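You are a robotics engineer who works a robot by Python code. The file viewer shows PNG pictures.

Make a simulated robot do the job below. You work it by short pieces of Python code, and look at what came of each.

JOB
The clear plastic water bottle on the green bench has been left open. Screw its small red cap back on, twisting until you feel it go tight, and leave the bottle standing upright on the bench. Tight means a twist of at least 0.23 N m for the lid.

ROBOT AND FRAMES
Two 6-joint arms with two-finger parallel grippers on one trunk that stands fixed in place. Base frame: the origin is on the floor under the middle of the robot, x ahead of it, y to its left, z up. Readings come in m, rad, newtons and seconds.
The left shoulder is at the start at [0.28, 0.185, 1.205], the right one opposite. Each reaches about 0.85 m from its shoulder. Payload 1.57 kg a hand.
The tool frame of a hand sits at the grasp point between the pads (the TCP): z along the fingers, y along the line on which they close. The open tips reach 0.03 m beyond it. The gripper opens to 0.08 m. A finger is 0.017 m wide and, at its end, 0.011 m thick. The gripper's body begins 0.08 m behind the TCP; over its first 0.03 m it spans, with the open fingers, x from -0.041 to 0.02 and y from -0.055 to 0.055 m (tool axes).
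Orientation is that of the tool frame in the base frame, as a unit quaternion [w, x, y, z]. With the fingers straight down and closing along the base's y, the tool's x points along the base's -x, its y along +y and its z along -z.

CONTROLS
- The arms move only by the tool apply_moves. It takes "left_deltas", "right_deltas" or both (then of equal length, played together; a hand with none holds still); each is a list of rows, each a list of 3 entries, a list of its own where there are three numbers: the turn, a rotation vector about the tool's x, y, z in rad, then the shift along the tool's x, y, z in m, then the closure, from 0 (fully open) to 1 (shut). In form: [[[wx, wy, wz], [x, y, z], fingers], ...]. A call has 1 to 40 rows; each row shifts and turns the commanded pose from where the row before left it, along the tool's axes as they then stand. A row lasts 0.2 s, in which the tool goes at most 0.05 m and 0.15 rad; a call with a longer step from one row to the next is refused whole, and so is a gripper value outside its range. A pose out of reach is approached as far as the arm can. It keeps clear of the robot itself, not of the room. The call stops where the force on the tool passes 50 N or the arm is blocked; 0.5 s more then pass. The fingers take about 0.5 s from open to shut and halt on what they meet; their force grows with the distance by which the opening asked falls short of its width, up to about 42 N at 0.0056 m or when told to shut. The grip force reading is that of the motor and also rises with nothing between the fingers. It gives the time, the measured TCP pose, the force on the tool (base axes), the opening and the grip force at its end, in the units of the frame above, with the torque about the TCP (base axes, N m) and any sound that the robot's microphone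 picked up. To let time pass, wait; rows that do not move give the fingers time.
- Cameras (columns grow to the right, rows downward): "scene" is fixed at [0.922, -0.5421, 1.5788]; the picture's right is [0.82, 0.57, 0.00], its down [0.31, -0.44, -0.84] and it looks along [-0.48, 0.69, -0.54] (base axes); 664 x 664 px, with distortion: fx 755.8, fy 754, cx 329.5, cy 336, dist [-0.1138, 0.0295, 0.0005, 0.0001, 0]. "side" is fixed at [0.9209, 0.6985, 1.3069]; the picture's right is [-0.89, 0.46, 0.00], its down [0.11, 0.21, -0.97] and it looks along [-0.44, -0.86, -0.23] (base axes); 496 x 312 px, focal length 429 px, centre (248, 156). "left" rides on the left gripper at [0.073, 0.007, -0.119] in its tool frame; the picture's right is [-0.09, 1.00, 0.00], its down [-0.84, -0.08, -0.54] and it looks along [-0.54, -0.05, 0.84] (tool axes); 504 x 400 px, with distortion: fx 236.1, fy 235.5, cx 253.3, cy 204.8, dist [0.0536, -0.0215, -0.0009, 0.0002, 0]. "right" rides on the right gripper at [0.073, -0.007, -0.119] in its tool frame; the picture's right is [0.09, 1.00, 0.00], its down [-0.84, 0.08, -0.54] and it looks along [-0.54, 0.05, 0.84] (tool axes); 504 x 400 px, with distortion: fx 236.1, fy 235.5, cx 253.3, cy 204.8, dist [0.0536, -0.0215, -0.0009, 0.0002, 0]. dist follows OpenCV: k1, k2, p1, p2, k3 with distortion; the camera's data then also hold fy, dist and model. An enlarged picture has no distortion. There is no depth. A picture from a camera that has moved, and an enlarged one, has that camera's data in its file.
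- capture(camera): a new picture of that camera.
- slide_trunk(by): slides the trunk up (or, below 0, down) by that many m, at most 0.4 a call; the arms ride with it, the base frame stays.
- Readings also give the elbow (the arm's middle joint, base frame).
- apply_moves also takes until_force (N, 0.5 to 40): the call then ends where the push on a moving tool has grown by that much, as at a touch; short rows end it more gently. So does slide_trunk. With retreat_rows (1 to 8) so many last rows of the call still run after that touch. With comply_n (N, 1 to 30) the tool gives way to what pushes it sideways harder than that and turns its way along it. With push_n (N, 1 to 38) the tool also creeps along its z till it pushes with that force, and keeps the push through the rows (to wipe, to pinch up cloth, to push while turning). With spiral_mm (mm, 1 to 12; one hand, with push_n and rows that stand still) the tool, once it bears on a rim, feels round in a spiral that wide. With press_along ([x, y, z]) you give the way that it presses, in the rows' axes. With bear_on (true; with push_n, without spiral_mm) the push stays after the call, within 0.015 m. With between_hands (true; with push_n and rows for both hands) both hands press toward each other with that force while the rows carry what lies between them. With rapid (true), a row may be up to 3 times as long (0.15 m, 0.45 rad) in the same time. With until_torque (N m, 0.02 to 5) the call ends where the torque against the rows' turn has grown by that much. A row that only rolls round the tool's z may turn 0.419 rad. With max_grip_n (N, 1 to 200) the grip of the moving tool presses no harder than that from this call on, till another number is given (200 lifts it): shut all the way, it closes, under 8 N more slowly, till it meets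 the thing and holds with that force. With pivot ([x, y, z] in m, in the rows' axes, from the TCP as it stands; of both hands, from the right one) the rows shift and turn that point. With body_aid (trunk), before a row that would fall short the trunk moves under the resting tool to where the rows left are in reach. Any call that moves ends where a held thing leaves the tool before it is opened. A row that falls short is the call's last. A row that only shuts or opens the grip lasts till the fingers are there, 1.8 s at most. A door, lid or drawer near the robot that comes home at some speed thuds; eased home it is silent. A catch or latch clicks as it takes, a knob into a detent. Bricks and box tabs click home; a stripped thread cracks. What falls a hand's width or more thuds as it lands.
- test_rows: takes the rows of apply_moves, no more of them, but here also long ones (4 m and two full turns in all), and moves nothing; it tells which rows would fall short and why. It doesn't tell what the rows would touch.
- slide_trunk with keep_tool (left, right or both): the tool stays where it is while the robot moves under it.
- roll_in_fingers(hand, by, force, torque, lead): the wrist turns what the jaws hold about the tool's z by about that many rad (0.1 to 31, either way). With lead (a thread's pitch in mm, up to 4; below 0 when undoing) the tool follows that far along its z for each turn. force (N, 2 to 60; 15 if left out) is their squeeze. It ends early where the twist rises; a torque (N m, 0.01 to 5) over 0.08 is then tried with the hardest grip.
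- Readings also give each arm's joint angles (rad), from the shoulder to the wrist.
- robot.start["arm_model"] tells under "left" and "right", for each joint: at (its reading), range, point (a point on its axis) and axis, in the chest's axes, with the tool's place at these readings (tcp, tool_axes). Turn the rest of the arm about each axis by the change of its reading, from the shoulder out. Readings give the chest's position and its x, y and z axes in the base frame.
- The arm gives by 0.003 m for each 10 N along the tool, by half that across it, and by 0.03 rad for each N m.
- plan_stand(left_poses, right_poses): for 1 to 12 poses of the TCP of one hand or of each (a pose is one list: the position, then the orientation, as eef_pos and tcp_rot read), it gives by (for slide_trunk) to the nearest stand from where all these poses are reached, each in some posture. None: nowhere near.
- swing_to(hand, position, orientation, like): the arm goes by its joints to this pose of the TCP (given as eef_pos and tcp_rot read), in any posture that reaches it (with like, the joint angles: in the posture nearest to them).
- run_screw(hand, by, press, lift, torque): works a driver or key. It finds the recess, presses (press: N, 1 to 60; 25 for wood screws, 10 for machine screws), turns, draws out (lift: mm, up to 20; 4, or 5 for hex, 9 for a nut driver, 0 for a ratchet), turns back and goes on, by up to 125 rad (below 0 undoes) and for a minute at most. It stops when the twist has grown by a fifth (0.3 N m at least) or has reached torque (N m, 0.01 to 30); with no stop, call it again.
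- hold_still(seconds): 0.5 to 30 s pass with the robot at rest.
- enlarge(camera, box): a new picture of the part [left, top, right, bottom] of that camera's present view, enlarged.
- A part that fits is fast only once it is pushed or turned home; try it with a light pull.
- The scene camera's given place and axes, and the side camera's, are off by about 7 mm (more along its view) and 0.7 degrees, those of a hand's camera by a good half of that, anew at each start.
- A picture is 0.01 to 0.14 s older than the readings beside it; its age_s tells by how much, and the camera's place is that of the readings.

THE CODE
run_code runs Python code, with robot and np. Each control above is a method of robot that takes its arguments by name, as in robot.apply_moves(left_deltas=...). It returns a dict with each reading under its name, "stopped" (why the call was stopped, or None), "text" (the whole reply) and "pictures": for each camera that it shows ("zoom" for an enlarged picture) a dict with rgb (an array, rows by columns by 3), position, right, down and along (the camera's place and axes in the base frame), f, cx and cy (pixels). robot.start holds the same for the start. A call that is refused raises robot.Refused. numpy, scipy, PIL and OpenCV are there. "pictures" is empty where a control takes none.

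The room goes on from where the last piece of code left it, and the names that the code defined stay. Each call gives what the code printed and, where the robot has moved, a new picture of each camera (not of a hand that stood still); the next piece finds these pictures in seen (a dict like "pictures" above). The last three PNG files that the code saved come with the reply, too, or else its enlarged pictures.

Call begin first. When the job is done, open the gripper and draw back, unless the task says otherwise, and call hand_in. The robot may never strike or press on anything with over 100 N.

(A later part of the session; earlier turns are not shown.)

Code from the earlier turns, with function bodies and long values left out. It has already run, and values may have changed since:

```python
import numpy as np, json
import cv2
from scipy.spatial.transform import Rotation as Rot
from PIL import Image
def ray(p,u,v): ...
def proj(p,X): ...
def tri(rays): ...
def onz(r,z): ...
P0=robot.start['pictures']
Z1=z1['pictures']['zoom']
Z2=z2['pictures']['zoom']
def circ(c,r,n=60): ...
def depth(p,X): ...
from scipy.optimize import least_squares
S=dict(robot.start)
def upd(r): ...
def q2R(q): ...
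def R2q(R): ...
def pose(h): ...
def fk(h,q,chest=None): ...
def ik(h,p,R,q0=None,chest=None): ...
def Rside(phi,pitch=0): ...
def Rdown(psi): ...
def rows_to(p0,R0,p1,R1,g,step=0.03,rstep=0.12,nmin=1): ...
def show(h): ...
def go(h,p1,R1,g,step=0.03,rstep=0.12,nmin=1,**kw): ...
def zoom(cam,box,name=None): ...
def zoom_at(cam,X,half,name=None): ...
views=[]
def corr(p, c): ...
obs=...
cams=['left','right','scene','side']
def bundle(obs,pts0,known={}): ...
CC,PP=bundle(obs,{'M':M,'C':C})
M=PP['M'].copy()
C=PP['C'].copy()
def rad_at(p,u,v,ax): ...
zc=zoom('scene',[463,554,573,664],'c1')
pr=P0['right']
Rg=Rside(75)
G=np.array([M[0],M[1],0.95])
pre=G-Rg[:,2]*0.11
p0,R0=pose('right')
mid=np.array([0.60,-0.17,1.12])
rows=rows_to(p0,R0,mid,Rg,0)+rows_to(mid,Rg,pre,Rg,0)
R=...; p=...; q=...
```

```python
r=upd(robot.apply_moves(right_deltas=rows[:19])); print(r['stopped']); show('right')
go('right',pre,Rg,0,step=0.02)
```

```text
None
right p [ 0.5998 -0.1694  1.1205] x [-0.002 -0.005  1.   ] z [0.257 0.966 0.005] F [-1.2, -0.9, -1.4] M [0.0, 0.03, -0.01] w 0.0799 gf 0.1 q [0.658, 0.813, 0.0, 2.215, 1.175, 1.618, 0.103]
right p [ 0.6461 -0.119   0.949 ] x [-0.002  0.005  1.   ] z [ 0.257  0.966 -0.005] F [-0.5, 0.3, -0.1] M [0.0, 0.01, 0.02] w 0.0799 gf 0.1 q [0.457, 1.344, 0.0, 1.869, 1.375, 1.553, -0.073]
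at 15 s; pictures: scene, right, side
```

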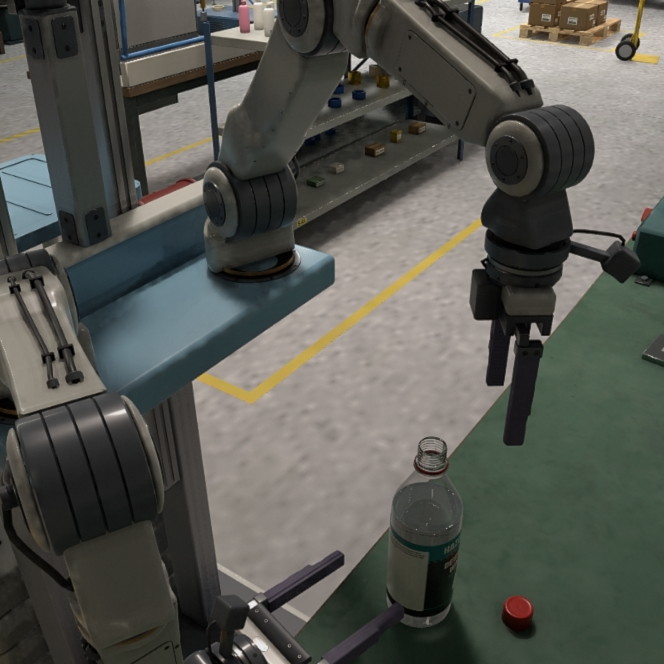

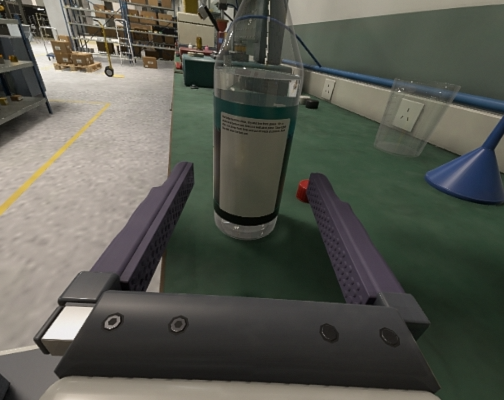

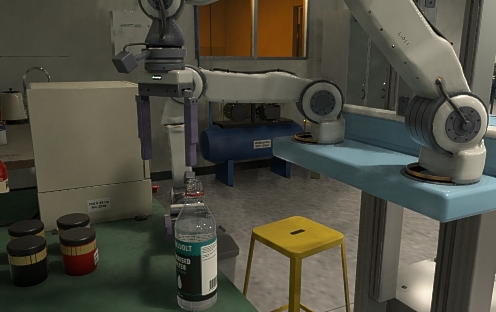

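```python
ra=zoom('right',[160,85,345,232],'ra'); rap=pose('right')
def tool2base(h,X,ps=None):
    p,R=ps or pose(h); return np.atleast_2d(X)@R.T+p
for s in(-1,1):
    print(proj(ra,tool2base('right',[[0.0085,s*0.04,0.03],[-0.0085,s*0.04,0.03],[0.0085,s*0.051,0.03]])))
uv=proj(ra,circ([M[0],M[1],0.95],0.038)); print(uv.min(0),uv.max(0))
rb=zoom('right',[165,150,225,198],'rb'); rc=zoom('right',[285,160,345,208],'rc')
for z,s in((rb,-1),(rc,1)):
    print(proj(z,tool2base('right',[[0.0085,s*0.04,0.03],[-0.0085,s*0.04,0.03],[0.0085,s*0.051,0.03]])))
```

```text
[[100.1855 212.1299]
 [102.752  272.0876]
 [ 55.543  208.4625]]
[[415.8015 238.0577]
 [401.5799 295.2487]
 [457.9922 241.5236]]
[148.9579 120.3026] [359.098  191.6645]
[[262.1703 118.8849]
 [269.9781 301.2846]
 [126.3617 107.7282]]
[[237.7858 115.7901]
 [194.5952 289.4788]
 [365.9187 126.3162]]
at 15 s; pictures: ra.png, rb.png, rc.png
```

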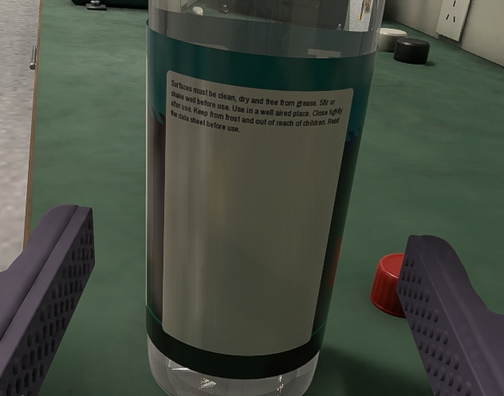

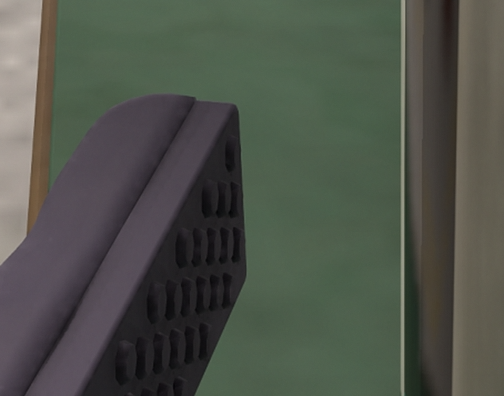

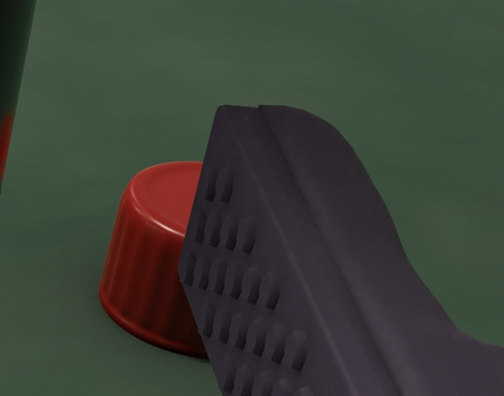

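```python
known={}
def addk(cam,p,X,uv):
    n='k%d'%len(known); known[n]=np.array(X); obs.append((cam,p,n,uv))
T=lambda X:tool2base('right',X,rap)[0]
addk('right',rb,T([0.0085,-0.04,0.03]),(238,103)); addk('right',rb,T([-0.0085,-0.04,0.03]),(246,281))
addk('right',rc,T([0.0085,0.04,0.03]),(221,105)); addk('right',rc,T([-0.0085,0.04,0.03]),(179,272))
CC,PP=bundle(obs,{'M':M,'C':C},known)
q=corr(ra,CC['right'])
for uv in [(147,60),(375,60),(146,150),(357,150),(146,300),(329,300)]: print(uv,rad_at(q,*uv,PP['M']))
go('right',G-Rg[:,2]*0.055,Rg,0,step=0.012)
rd=zoom('right',[160,85,345,232],'rd'); rdp=pose('right')
```

```text
M [ 0.674  -0.0125  1.0865] +- [0.0005 0.0004 0.0026]
C [0.7811 0.0304 0.8643] +- [0.0008 0.0007 0.0044]
left [ 0.0014 -0.0056 -0.0016 -0.0016  0.0028  0.0015]
right [ 0.0015  0.0011  0.001  -0.0012  0.0013 -0.001 ]
scene [-0.0014 -0.0033 -0.0006  0.0027 -0.0031  0.0045]
side [-0.0035 -0.0018 -0.0004  0.0032 -0.0062  0.0008]
res [-0.4 -0.3  0.5 -0.   0.2 -0.4  0.4  0.  -0.1 -0.3  0.1  0.4  0.1 -0.2 -0.1  0.2 -0.1 -0.1  0.1  0.1 -1.4  1.1  0.1 -0.4  0.3  0.7 -0.1 -0.9 -0.2  0.5]
(147, 60) (np.float64(-0.0369), np.float64(0.9772))
(375, 60) (np.float64(0.0384), np.float64(0.9848))
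(146, 150) (np.float64(-0.0372), np.float64(0.947))
(357, 150) (np.float64(0.038), np.float64(0.9548))
(146, 300) (np.float64(-0.037), np.float64(0.8846))
(329, 300) (np.float64(0.0379), np.float64(0.8929))
right p [ 0.6589 -0.0674  0.9519] x [ 0.005 -0.002  1.   ] z [0.259 0.966 0.   ] F [0.0, 0.5, 0.0] M [-0.01, -0.01, -0.03] w 0.0799 gf 0.0 q [0.3, 1.346, 0.0, 1.892, 1.531, 1.567, -0.091]
at 17 s; pictures: scene, right, side, rd.png
```

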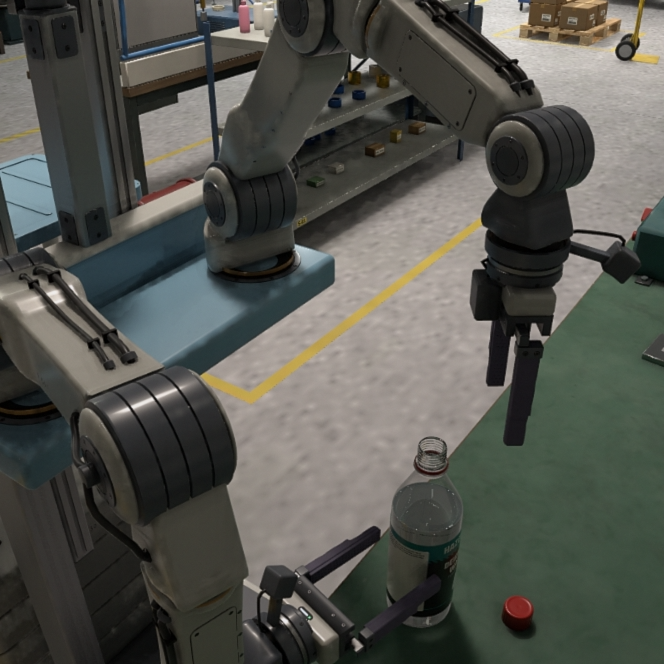

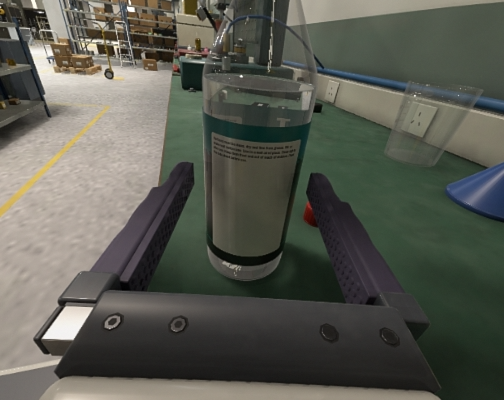

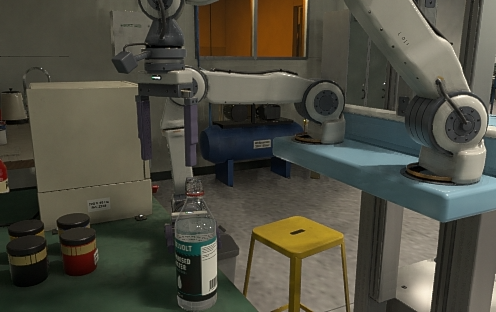

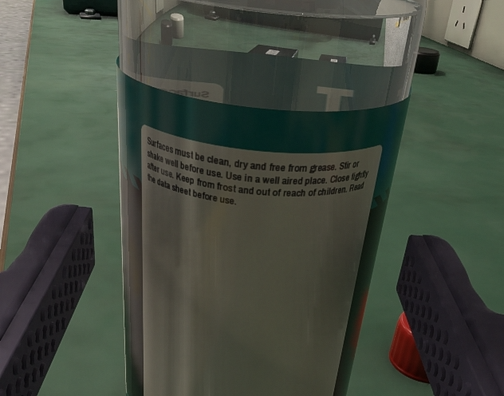

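```python
M=PP['M'].copy(); C=PP['C'].copy()
q=corr(rd,CC['right'])
for uv in [(119,100),(409,100),(123,250),(373,250),(127,380),(339,380)]: print(uv,rad_at(q,*uv,M))
p,R=pose('right'); print('axis in tool',R.T@(np.array([M[0],M[1],p[2]])-p))
def rel(h,d=(0,0,0),w=(0,0,0),g=0,n=1,base=True,**kw):
    p,R=pose(h); d=np.array(d,float); w=np.array(w,float)
    if base: rows=rows_to(p,R,p+d,Rot.from_rotvec(w).as_matrix()@R,g,1,1,n)
    else: rows=rows_to(p,R,p+R@d,R@Rot.from_rotvec(w).as_matrix(),g,1,1,n)
    r=upd(robot.apply_moves(**{h+'_deltas':rows},**kw))
    if r['stopped']: print('STOPPED',r['stopped'])
    show(h); return r
e=R.T@(np.array([M[0],M[1],p[2]])-p)
r=rel('right',[0,e[1]+0.0005,0.017],n=4,base=False,until_force=3)
p,R=pose('right'); print('axis in tool',R.T@(np.array([M[0],M[1],p[2]])-p))
re=zoom('right',[160,85,345,232],'re')
```

```text
(119, 100) (np.float64(-0.0369), np.float64(0.9783))
(409, 100) (np.float64(0.0383), np.float64(0.9856))
(123, 250) (np.float64(-0.0368), np.float64(0.9354))
(373, 250) (np.float64(0.0372), np.float64(0.9431))
(127, 380) (np.float64(-0.0365), np.float64(0.887))
(339, 380) (np.float64(0.0351), np.float64(0.8946))
axis in tool [-0.      0.0004  0.057 ]
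right p [ 0.6643 -0.0514  0.9513] x [ 0.004 -0.001  1.   ] z [ 0.26   0.966 -0.001] F [0.8, -0.2, -0.5] M [0.0, -0.01, -0.03] w 0.0799 gf 0.0 q [0.25, 1.346, 0.0, 1.887, 1.581, 1.573, -0.087]
axis in tool [ 0.     -0.0007  0.0401]
at 18 s; pictures: scene, right, side, re.png
```

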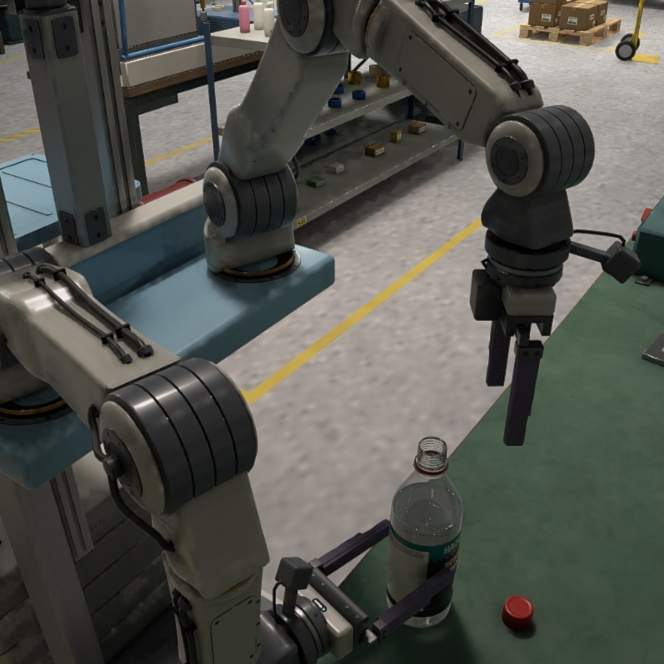

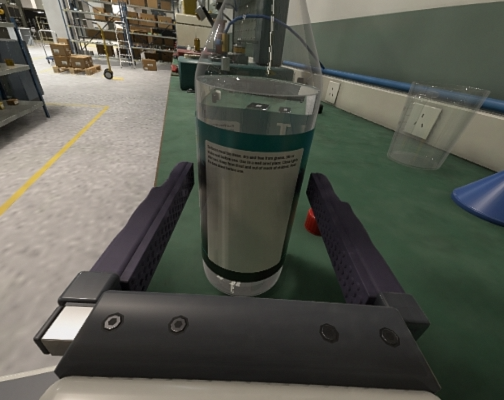

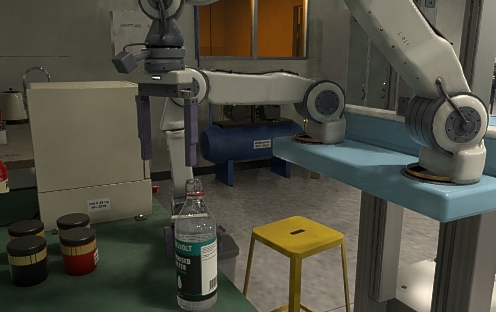

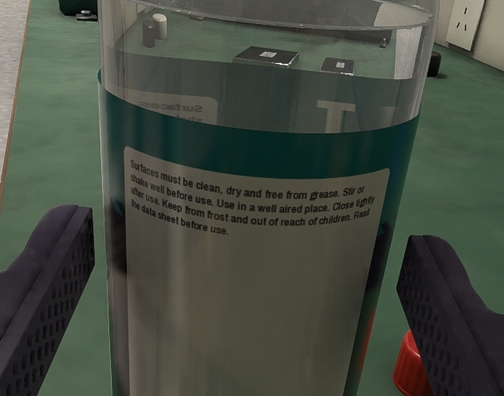

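```python
q=corr(zc,CC['scene'])
ct=onz(ray(q,333,313),C[2]); print('cap top',ct)
for uv in [(233,370),(417,350),(243,310)]: print(uv,rad_at(q,*uv,ct))
for h in [0.018,0.020,0.022,0.024]:
    uv=proj(q,circ(ct-[0,0,h],0.0165)); print(h,uv.min(0),uv.max(0))
Rc=Rdown(25)
go('left',[C[0],C[1],1.16],Rc,0.2)
go('left',[C[0],C[1],1.03],Rc,0.2,step=0.015)
```

```text
cap top [0.7817 0.0303 0.8643]
(233, 370) (np.float64(-0.0168), np.float64(0.8391))
(417, 350) (np.float64(0.017), np.float64(0.8615))
(243, 310) (np.float64(-0.017), np.float64(0.8579))
0.018 [237.9647 301.8344] [404.9156 441.7321]
0.02 [236.7843 308.1462] [403.5179 448.0744]
0.022 [235.6068 314.4425] [402.1236 454.4005]
0.024 [234.4323 320.7233] [400.7329 460.7107]
left p [0.7801 0.032  1.1602] x [ 0.907  0.422 -0.001] z [ 0.001 -0.006 -1.   ] F [-0.1, -0.1, 0.8] M [0.05, -0.03, -0.01] w 0.0638 gf 0.0 q [-0.293, 0.677, 0.0, 1.196, 0.005, 1.267, -2.414]
left p [0.7805 0.0312 1.0302] x [ 0.907  0.422 -0.003] z [-0.005  0.003 -1.   ] F [0.3, 0.5, 0.4] M [-0.03, 0.0, 0.01] w 0.0638 gf 0.0 q [-0.298, 0.841, 0.0, 1.356, -0.002, 0.951, -2.405]
at 22 s; pictures: scene, left, side
```

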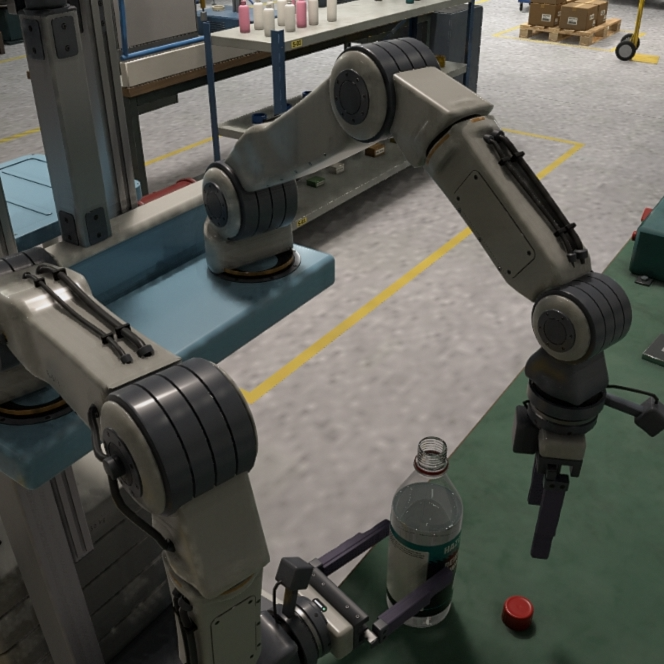

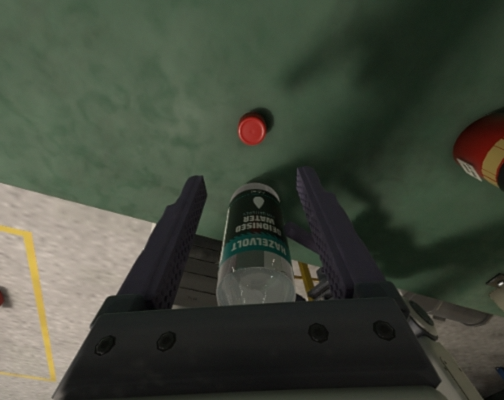

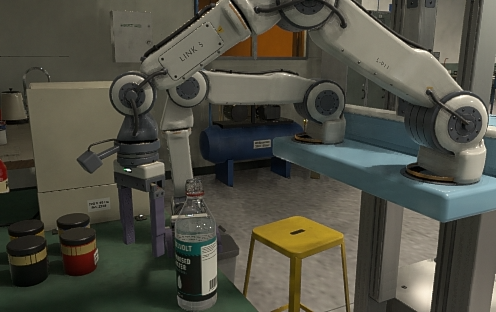

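```python
r=rel('left',[0.0005,-0.0006,-0.06],g=0.2,n=6)
a=zoom('left',[170,110,334,240],'la'); ap=pose('left')
r=rel('left',[0,0,-0.06],g=0.2,n=6,until_force=4)
b=zoom('left',[170,125,334,255],'lb'); bp=pose('left'); bw=S['left_grip_width']
c=zoom('scene',[450,520,594,664],'sc')
for z in (a,b): print(proj(corr(z,CC['left']),C))
tips=[[sx*0.0085,sy*bw/2,0.03] for sy in(-1,1) for sx in (1,-1)]
print(proj(corr(b,CC['left']),tool2base('left',tips)))
print(proj(corr(c,CC['scene']),tool2base('left',tips)))
```

```text
left p [0.7806 0.0301 0.9708] x [ 0.907  0.422 -0.003] z [-0.005  0.003 -1.   ] F [-0.1, -0.2, -1.0] M [-0.03, 0.04, -0.01] w 0.0638 gf 0.0 q [-0.3, 0.946, 0.0, 1.37, -0.002, 0.831, -2.403]
left p [0.7818 0.0309 0.9114] x [ 0.907  0.422 -0.003] z [-0.005  0.003 -1.   ] F [-0.3, 0.3, -0.5] M [0.0, -0.01, 0.03] w 0.0638 gf 0.0 q [-0.3, 1.075, 0.0, 1.339, -0.002, 0.733, -2.403]
[[253.4235 112.457 ]]
[[251.8271 150.1611]]
[[107.2039 158.2647]
 [121.4229 221.5341]
 [387.4267 134.7747]
 [386.7795 200.4106]]
[[350.895  251.9932]
 [285.4702 243.236 ]
 [363.7884 457.1661]
 [294.0724 447.2144]]
at 26 s; pictures: scene, left, side, la.png, lb.png, sc.png
```

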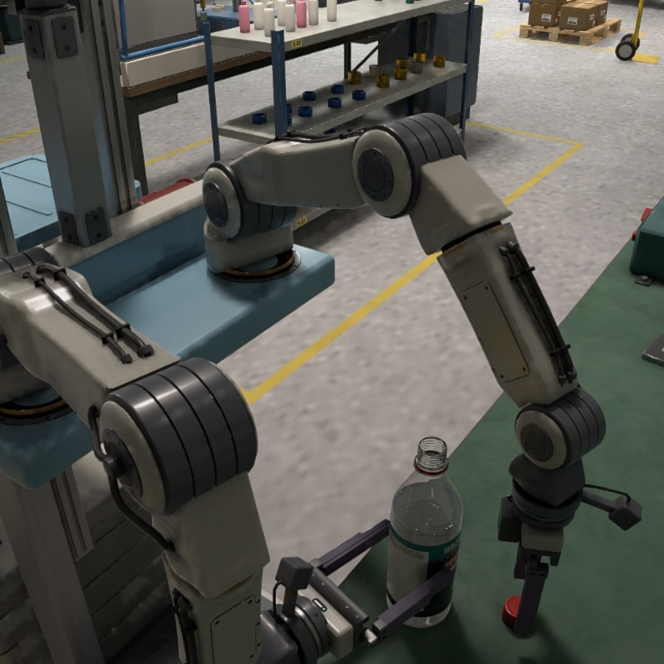

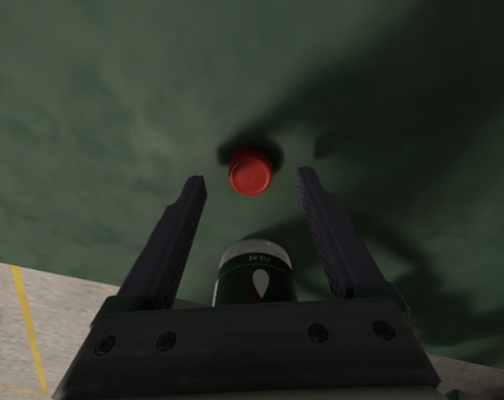

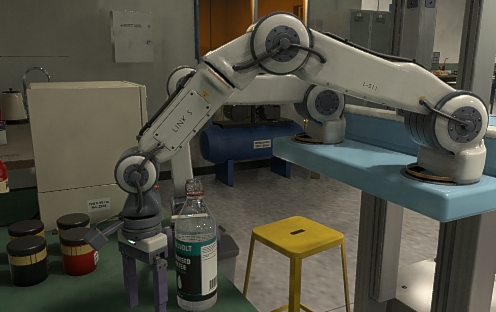

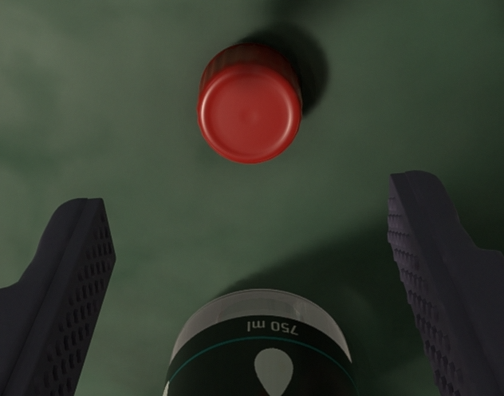

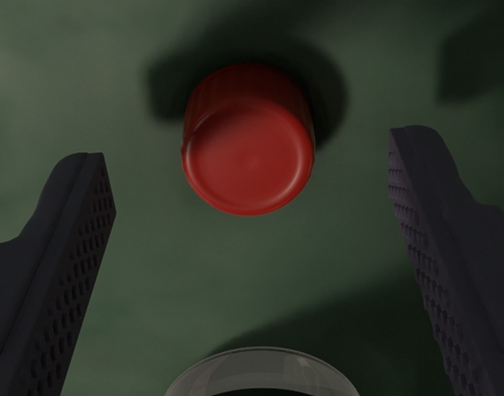

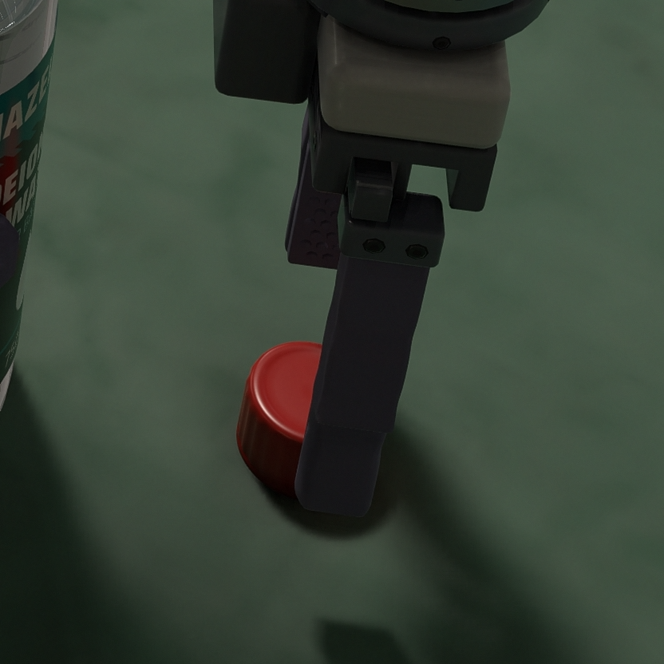

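```python
obs+= [('left',a,'C',(249,116)),('left',b,'C',(249,160)),('scene',zc,'C',(333,313))]
tb=tool2base('left',tips,bp)
for X,uv in zip(tb,[(103,152),(116,213),(390,128),(389,194)]): addk('left',b,X,uv)
addk('scene',c,tb[1],(288,263))
CC,PP=bundle(obs,{'M':M,'C':C},known)
M=PP['M'].copy(); C=PP['C'].copy()
p,R=pose('left'); print('cap in tool',R.T@(C-p))
```

```text
M [ 0.6745 -0.0122  1.0893] +- [0.0004 0.0004 0.0008]
C [0.7797 0.0304 0.8706] +- [0.0004 0.0004 0.0009]
left [ 0.0019 -0.0039  0.0004 -0.0004  0.0019 -0.0002]
right [ 0.0013  0.0008  0.0008 -0.0029  0.0026 -0.0002]
scene [ 0.0015  0.0006  0.0045  0.0099 -0.0052  0.0043]
side [-0.0037 -0.0029 -0.0003  0.005  -0.0065  0.001 ]
res [-0.5 -0.1  1.3  0.3 -0.5 -0.5  0.4 -0.2 -0.5 -0.5 -0.3 -0.   0.4  0.3  0.2  0.6 -0.1 -0.1  0.4  0.7 -2.4  1.3  0.1 -0.3  0.3  0.7 -0.1 -0.9 -0.3  0.4  1.2
  0.8 -0.1 -0.2 -0.5 -0.1  0.6 -0.6  1.2  0.9 -0.8 -0.3 -0.7  0.   0.  -0.7]
cap in tool [-0.002  -0.0002  0.0408]
at 26 s; pictures: none, as the robot has not moved
```

```python
p,R=pose('left')
r=rel('left',[C[0]-p[0],C[1]-p[1],-0.02],g=0.3,n=5,until_force=4)
r=rel('left',[0,0,-0.018],g=0.3,n=18,until_force=2.5)
print(r['text'])
```

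```text
left p [0.7801 0.029  0.8912] x [ 0.907  0.422 -0.003] z [-0.005  0.003 -1.   ] F [-0.8, 0.2, -0.3] M [0.02, -0.04, 0.01] w 0.0561 gf 0.0 q [-0.304, 1.115, 0.0, 1.33, -0.002, 0.703, -2.4]
STOPPED stopped in row 14 (left hand): the force on the tool changed by as much as was asked; the commanded pose now lies on the row's line, as far along as the tool got
left p [0.7805 0.0288 0.8804] x [ 0.907  0.422 -0.003] z [-0.005  0.003 -1.   ] F [-1.3, 0.8, 0.7] M [-0.05, 0.0, -0.01] w 0.0559 gf 0.1 q [-0.304, 1.143, 0.0, 1.318, 0.0, 0.686, -2.402]
time_s: 31.2
left_eef_pos: [0.7805, 0.0288, 0.8804]
left_tcp_rot: [-0.002, 0.976, 0.216, -0.002]
left_contact_force: [-1.3, 0.8, 0.7]
left_moment: [-0.05, 0.0, -0.01]
left_grip_width: 0.0559
left_gripper_force: 0.1
left_joint angles: [-0.304, 1.143, 0.0, 1.318, 0.0, 0.686, -2.402]
left_elbow: [0.5782, 0.093, 1.3107]
right_eef_pos: [0.6643, -0.0513, 0.9512]
right_tcp_rot: [-0.432, 0.563, 0.428, 0.56]
right_contact_force: [-0.7, -0.5, -0.5]
right_moment: [0.01, 0.03, -0.01]
right_grip_width: 0.0799
right_gripper_force: 0.1
right_joint angles: [0.25, 1.346, 0.0, 1.887, 1.581, 1.573, -0.087]
right_elbow: [0.5984, -0.2688, 1.2425]
left joints allow a turn about the tool's z of: [0.524, -5.411]
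trunk travel left (down, up): [-0.8, 0.19]
chest position: [0.2801, 0.0, 1.2054]
chest axes: [[1.0, 0.0, 0.0], [0.0, 1.0, 0.0], [0.0, 0.0, 1.0]]
stopped in row 14 (left hand): the force on the tool changed by as much as was asked; the commanded pose now lies on the row's line, as far along as the tool got
at 31 s; pictures: scene, left, side
```

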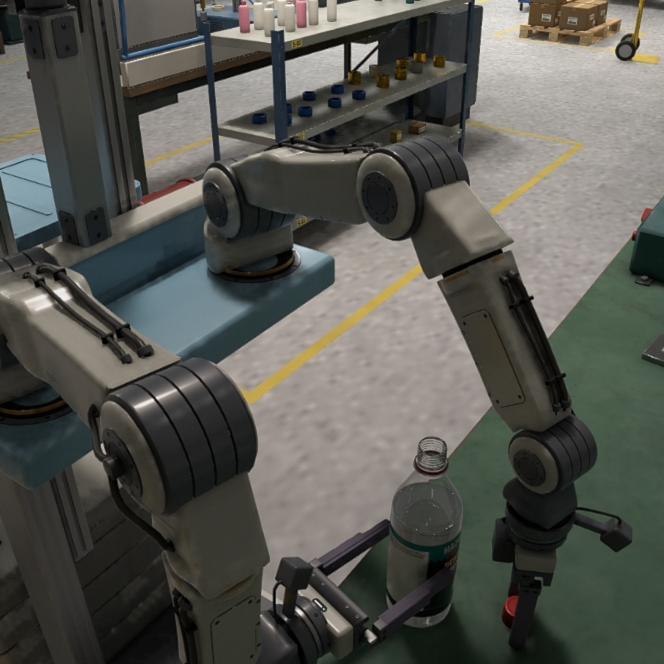

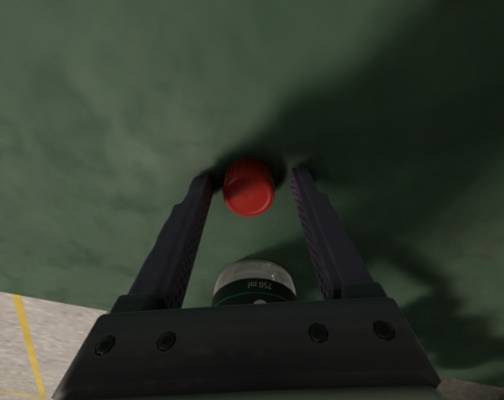

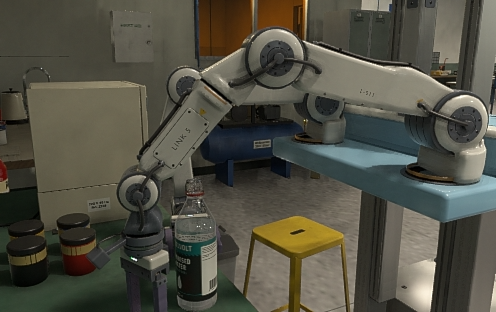

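```python
r=rel('left',[-0.0005,0.0013,0.004],g=0.3,n=3)
d=zoom('left',[200,145,304,227],'ld'); dp=pose('left')
q=corr(d,CC['left'])
print(proj(q,[C[0],C[1],0.872]))
im=d['rgb'].copy()
for z,rr in((0.872,0.0155),(0.850,0.0167),(0.869,0.017)):
    for uv in proj(q,circ([C[0],C[1],z],rr,40)): cv2.circle(im,tuple(int(round(x)) for x in uv),1,(0,255,255),-1)
Image.fromarray(im).save('ld.png')
p,R=pose('left'); print('cap in tool',R.T@(C-p))
```

```text
left p [0.7798 0.0318 0.8831] x [ 0.907  0.422 -0.003] z [-0.005  0.003 -1.   ] F [-0.1, 0.1, -0.5] M [-0.02, 0.0, -0.01] w 0.056 gf 0.1 q [-0.3, 1.134, 0.0, 1.325, -0.002, 0.689, -2.403]
[[249.0769 257.3022]]
cap in tool [-0.0006  0.0013  0.0125]
at 32 s; pictures: scene, left, side, ld.png
```

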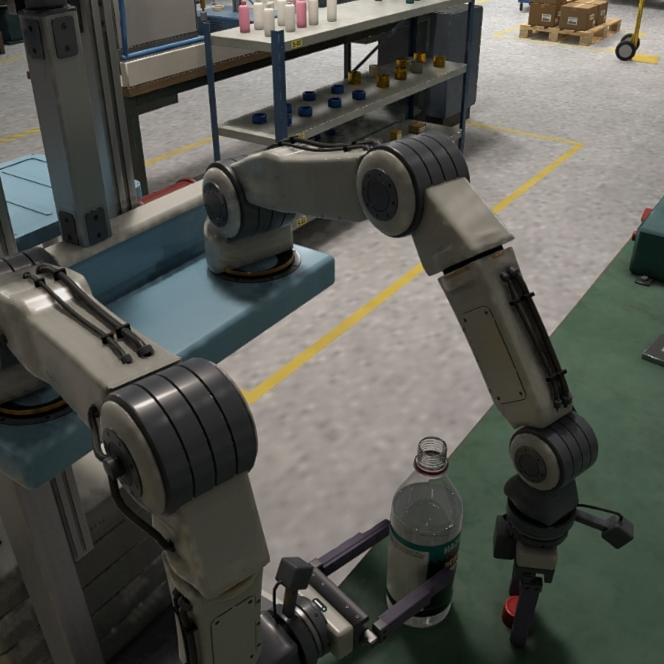

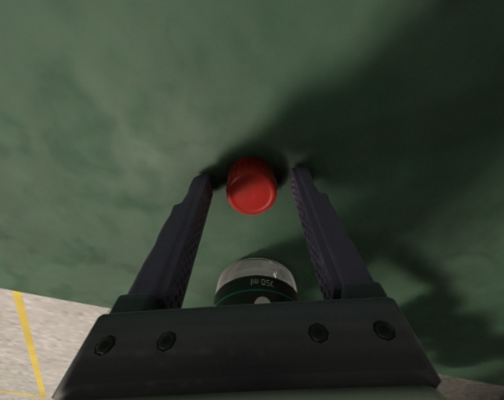

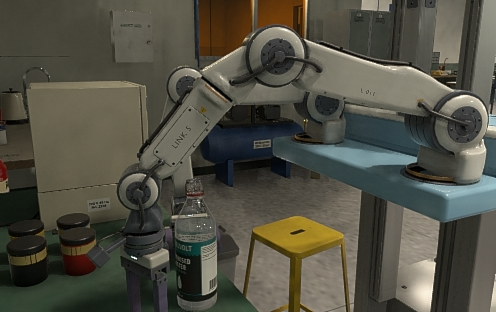

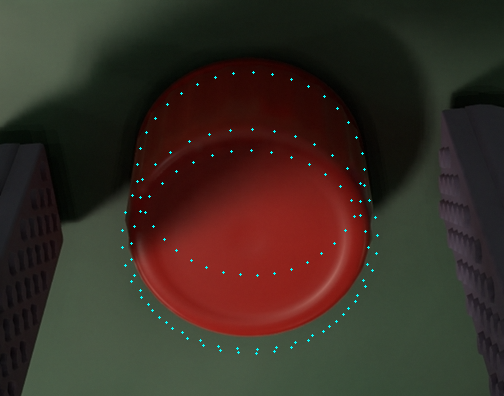

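```python
def cam_in_tool(p,ps):
    t,R=ps; q=dict(p); q['position']=R.T@(np.array(p['position'])-t)
    for k in('right','down','along'): q[k]=R.T@np.array(p[k])
    return q
def redmask(im):
    im=im.astype(float); m=(im[...,0]>1.45*im[...,1]+4)&(im[...,0]>1.3*im[...,2])
    m=cv2.morphologyEx(m.astype(np.uint8),cv2.MORPH_OPEN,np.ones((3,3),np.uint8))
    return m
def hullpts(m):
    n,lab,st,_=cv2.connectedComponentsWithStats(m); k=1+np.argmax(st[1:,4])
    cs,_=cv2.findContours((lab==k).astype(np.uint8),cv2.RETR_EXTERNAL,cv2.CHAIN_APPROX_NONE)
    return max(cs,key=len)[:,0].astype(float)
def support(P,dirs): return (P@dirs.T).max(0)
qd=cam_in_tool(d,dp); w=S['left_grip_width']
tp=np.array([[0.008,-w/2,0.03],[-0.008,-w/2,0.03],[0.008,w/2,0.03],[-0.008,w/2,0.03]]); tuv=np.array([(43,144),(62,240),(443,110),(440,210)])
s=least_squares(lambda c:np.r_[(proj(corr(qd,c),tp)-tuv).ravel()/1.5,(c[:3]-CC['left'][:3])/0.0015,(c[3:]-CC['left'][3:])/0.003],CC['left'],x_scale=0.01)
CL=s.x; print(CL,s.fun.round(1))
dirs=np.stack([np.cos(np.linspace(0,2*np.pi,36,endpoint=False)),np.sin(np.linspace(0,2*np.pi,36,endpoint=False))],1)
def capmodel(x,y,zb,r=0.0168,h=0.022):
    return np.vstack([circ([x,y,zb],r),circ([x,y,zb-h+0.0025],r),circ([x,y,zb-h+0.0007],r-0.0008),circ([x,y,zb-h],r-0.0025)])
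def fitcap(z,ps,zb):
    q=corr(cam_in_tool(z,ps),CL); sup=support(hullpts(redmask(z['rgb'])),dirs)
    s=least_squares(lambda x:np.r_[support(proj(q,capmodel(x[0],x[1],zb,x[2],x[3])),dirs)-sup,(x[3]-0.022)/0.0003],[0,0,0.0168,0.022],x_scale=0.001)
    print('cap x,y,r,h',s.x,'rms',s.fun.std().round(2)); return s.x
e=fitcap(d,dp,0.03+dp[0][2]-0.8804)
```

```text
[ 0.0011 -0.0029  0.0012 -0.0014  0.002  -0.0008] [-0.4 -0.5  0.8  0.4 -1.3 -0.1  0.9  0.4 -0.5  0.7  0.6 -0.3  0.  -0.2]
cap x,y,r,h [0.001  0.0006 0.0162 0.0222] rms 1.54
at 32 s; pictures: none, as the robot has not moved
```

```python
r=rel('left',[0.001,0.0005,-0.001],g=0.3,n=2,base=False)
d=zoom('left',[200,145,304,227]); dp=pose('left')
e=fitcap(d,dp,0.03+dp[0][2]-0.8804)
```

```text
left p [0.781  0.03   0.8859] x [ 0.907  0.422 -0.003] z [-0.005  0.003 -1.   ] F [0.7, 0.1, 0.6] M [-0.02, 0.01, 0.0] w 0.056 gf 0.0 q [-0.3, 1.134, 0.0, 1.318, -0.002, 0.696, -2.403]
cap x,y,r,h [ 0.0013 -0.0014  0.0164  0.0224] rms 1.53
at 33 s; pictures: scene, side, 053_zoom.png
```

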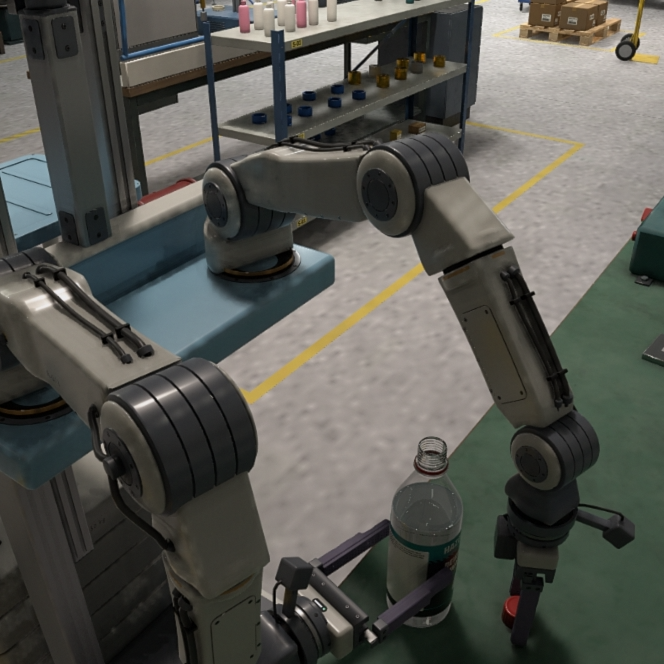

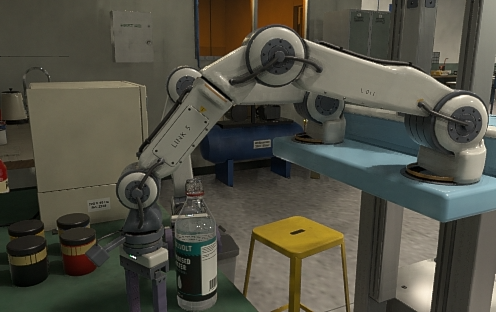

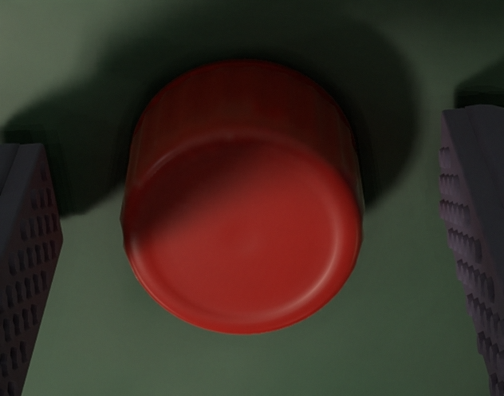

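```python
r=rel('left',[0.0007,-0.0005,0.0],g=0.45,n=2,base=False)
r=upd(robot.apply_moves(left_deltas=[[[0,0,0],[0,0,0],1.0]]+[[[0,0,0],[0,0,0],1.0]]*3,max_grip_n=15)); show('left'); print(r['stopped'])
gz=pose('left')[0][2]
d=zoom('left',[200,145,304,227],'g1'); e=fitcap(d,pose('left'),0.03+gz-0.8804)
r=rel('left',[0,0,0.04],g=1,n=5)
d2=zoom('left',[200,145,304,227],'g2'); e=fitcap(d2,pose('left'),0.03+gz-0.8804)
```

```text
left p [0.7809 0.0307 0.8855] x [ 0.907  0.422 -0.003] z [-0.005  0.003 -1.   ] F [0.7, 0.4, -0.5] M [-0.02, -0.01, -0.02] w 0.044 gf 0.1 q [-0.298, 1.131, 0.0, 1.321, -0.002, 0.696, -2.405]
left p [0.7812 0.0306 0.8855] x [ 0.907  0.422 -0.003] z [-0.005  0.003 -1.   ] F [0.3, 0.4, -0.6] M [0.03, -0.01, -0.03] w 0.0337 gf 12.0 q [-0.298, 1.133, 0.0, 1.318, -0.002, 0.698, -2.405]
None
cap x,y,r,h [-0.0009 -0.0017  0.0178  0.0186] rms 3.51
left p [0.7817 0.0312 0.9245] x [ 0.907  0.422 -0.003] z [-0.005  0.003 -1.   ] F [0.1, -0.3, 0.0] M [0.02, 0.01, -0.02] w 0.0337 gf 11.9 q [-0.298, 1.042, 0.0, 1.354, -0.002, 0.75, -2.405]
cap x,y,r,h [-0.0022 -0.0019  0.0169  0.0211] rms 2.36
at 37 s; pictures: scene, left, side, g1.png, g2.png
```

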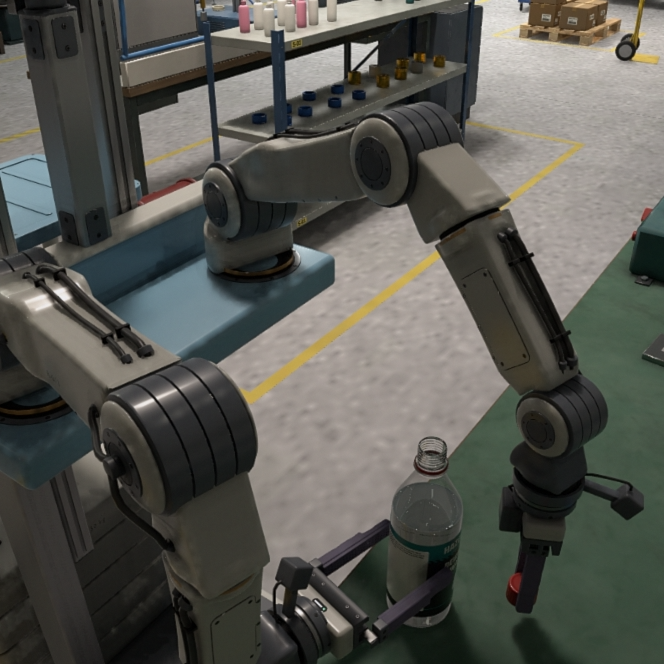

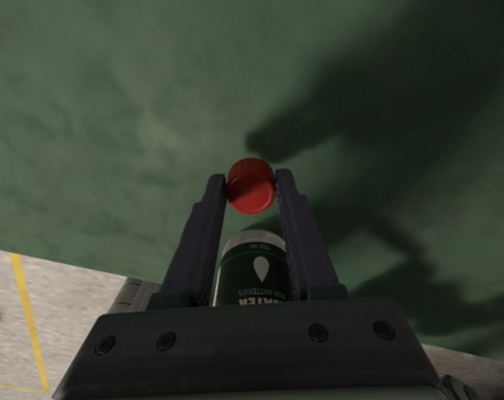

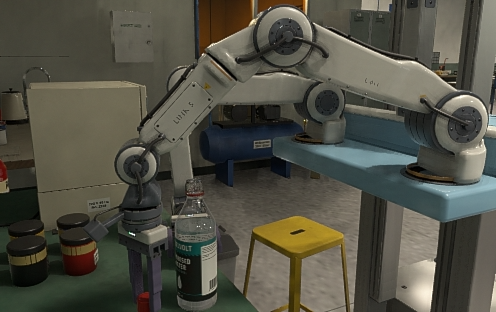

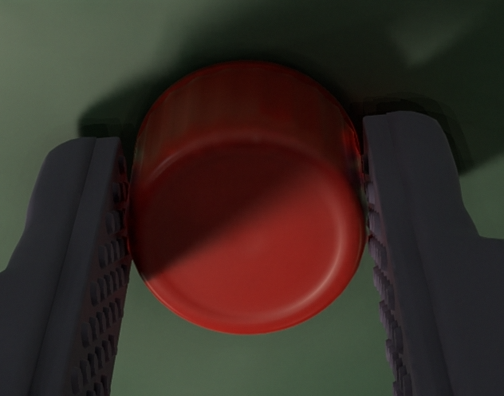

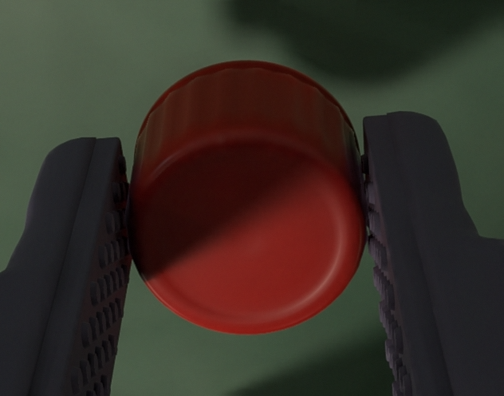

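```python
r=rel('left',[0,0,0.235],g=1,n=12)
p,R=pose('right'); e=R.T@(np.array([M[0],M[1],p[2]])-p); print(e)
r=rel('right',[0,0,0.02],n=8,base=False,until_force=3)
zoom('right',[150,80,355,242],'r1')
r=rel('right',[0,0,0.018],n=6,base=False,until_force=3)
zoom('right',[150,80,355,242],'r2')
p,R=pose('right'); e=R.T@(np.array([M[0],M[1],p[2]])-p); print(e)
```

```text
left p [0.7803 0.0337 1.1582] x [ 0.907  0.422 -0.003] z [-0.005  0.003 -1.   ] F [0.7, 0.3, 0.0] M [-0.01, 0.0, 0.01] w 0.0337 gf 12.3 q [-0.295, 0.682, 0.0, 1.192, 0.0, 1.272, -2.409]
[-0.     -0.0002  0.0404]
right p [ 0.6698 -0.033   0.9498] x [ 0.003 -0.001  1.   ] z [0.257 0.966 0.001] F [0.2, -0.1, 0.4] M [-0.04, 0.01, -0.01] w 0.0799 gf 0.0 q [0.194, 1.346, 0.0, 1.885, 1.639, 1.578, -0.086]
right p [ 0.6749 -0.0137  0.949 ] x [ 0.005 -0.002  1.   ] z [0.259 0.966 0.   ] F [0.8, 0.0, 0.2] M [-0.01, -0.03, -0.02] w 0.0799 gf 0.1 q [0.138, 1.347, 0.0, 1.878, 1.693, 1.581, -0.08]
[-0.     -0.0007  0.0013]
at 44 s; pictures: scene, right, left, side, r1.png, r2.png
```

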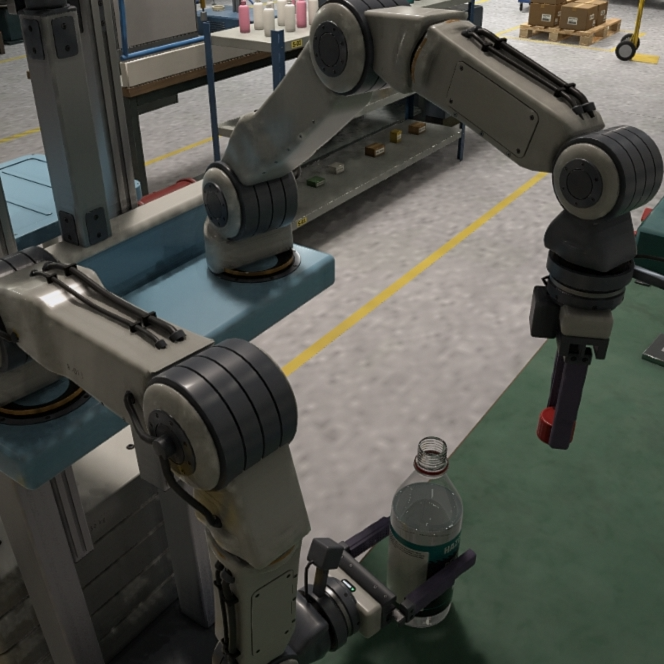

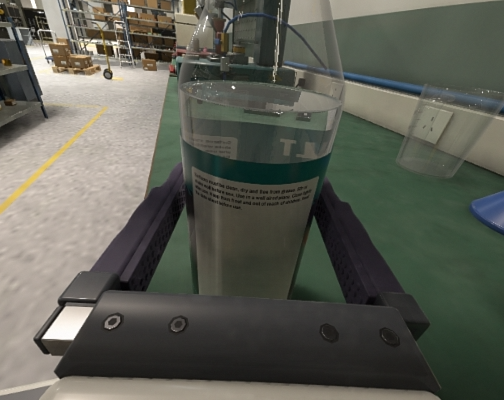

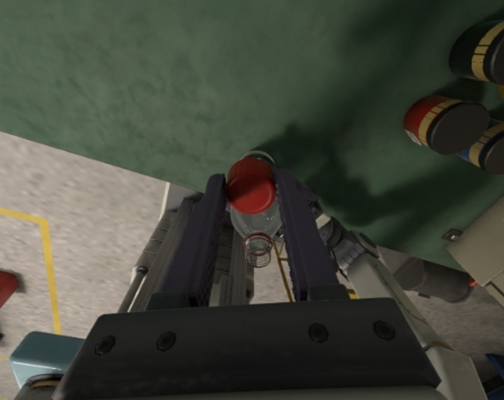

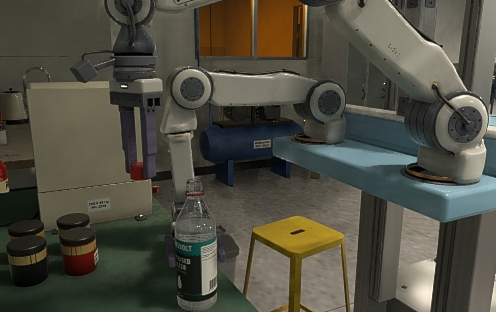

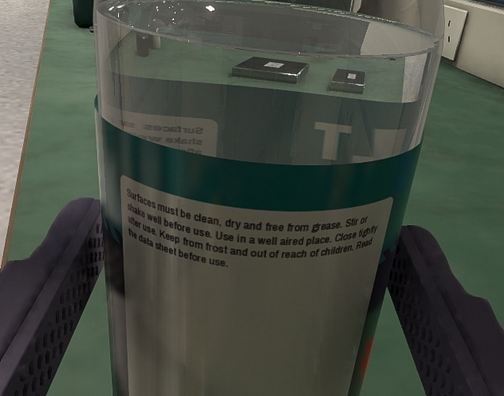

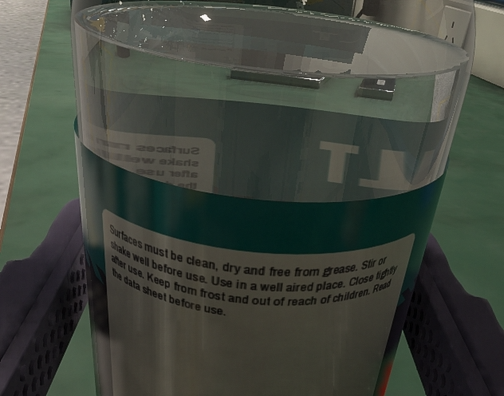

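```python
SB=[377,400,487,510]
m0=zoom('scene',SB,'m0')
Z=[0,0,0]
r=upd(robot.apply_moves(right_deltas=[[Z,Z,1.0]]*4,max_grip_n=7)); show('right'); print(r['stopped'])
r=upd(robot.apply_moves(right_deltas=[[Z,Z,1.0]]*4,max_grip_n=16)); show('right'); show('left'); print(r['stopped'])
m1=zoom('scene',SB,'m1')
```

```text
right p [ 0.6739 -0.0142  0.9497] x [ 0.003 -0.001  1.   ] z [0.257 0.966 0.001] F [-1.2, 0.1, 1.0] M [0.0, 0.0, 0.02] w 0.0738 gf 7.5 q [0.138, 1.346, 0.0, 1.88, 1.693, 1.581, -0.08]
None
right p [ 0.6739 -0.0142  0.9497] x [ 0.003 -0.001  1.   ] z [0.257 0.966 0.001] F [-0.7, -0.1, 0.4] M [-0.01, 0.03, 0.0] w 0.0729 gf 13.1 q [0.138, 1.346, 0.0, 1.88, 1.693, 1.581, -0.08]
left p [0.7802 0.0337 1.1581] x [ 0.907  0.422 -0.003] z [-0.005  0.003 -1.   ] F [0.6, -0.2, 0.3] M [0.03, 0.05, -0.01] w 0.0337 gf 12.4 q [-0.295, 0.682, 0.0, 1.192, 0.0, 1.272, -2.409]
None
at 46 s; pictures: scene, right, side, m0.png, m1.png
```

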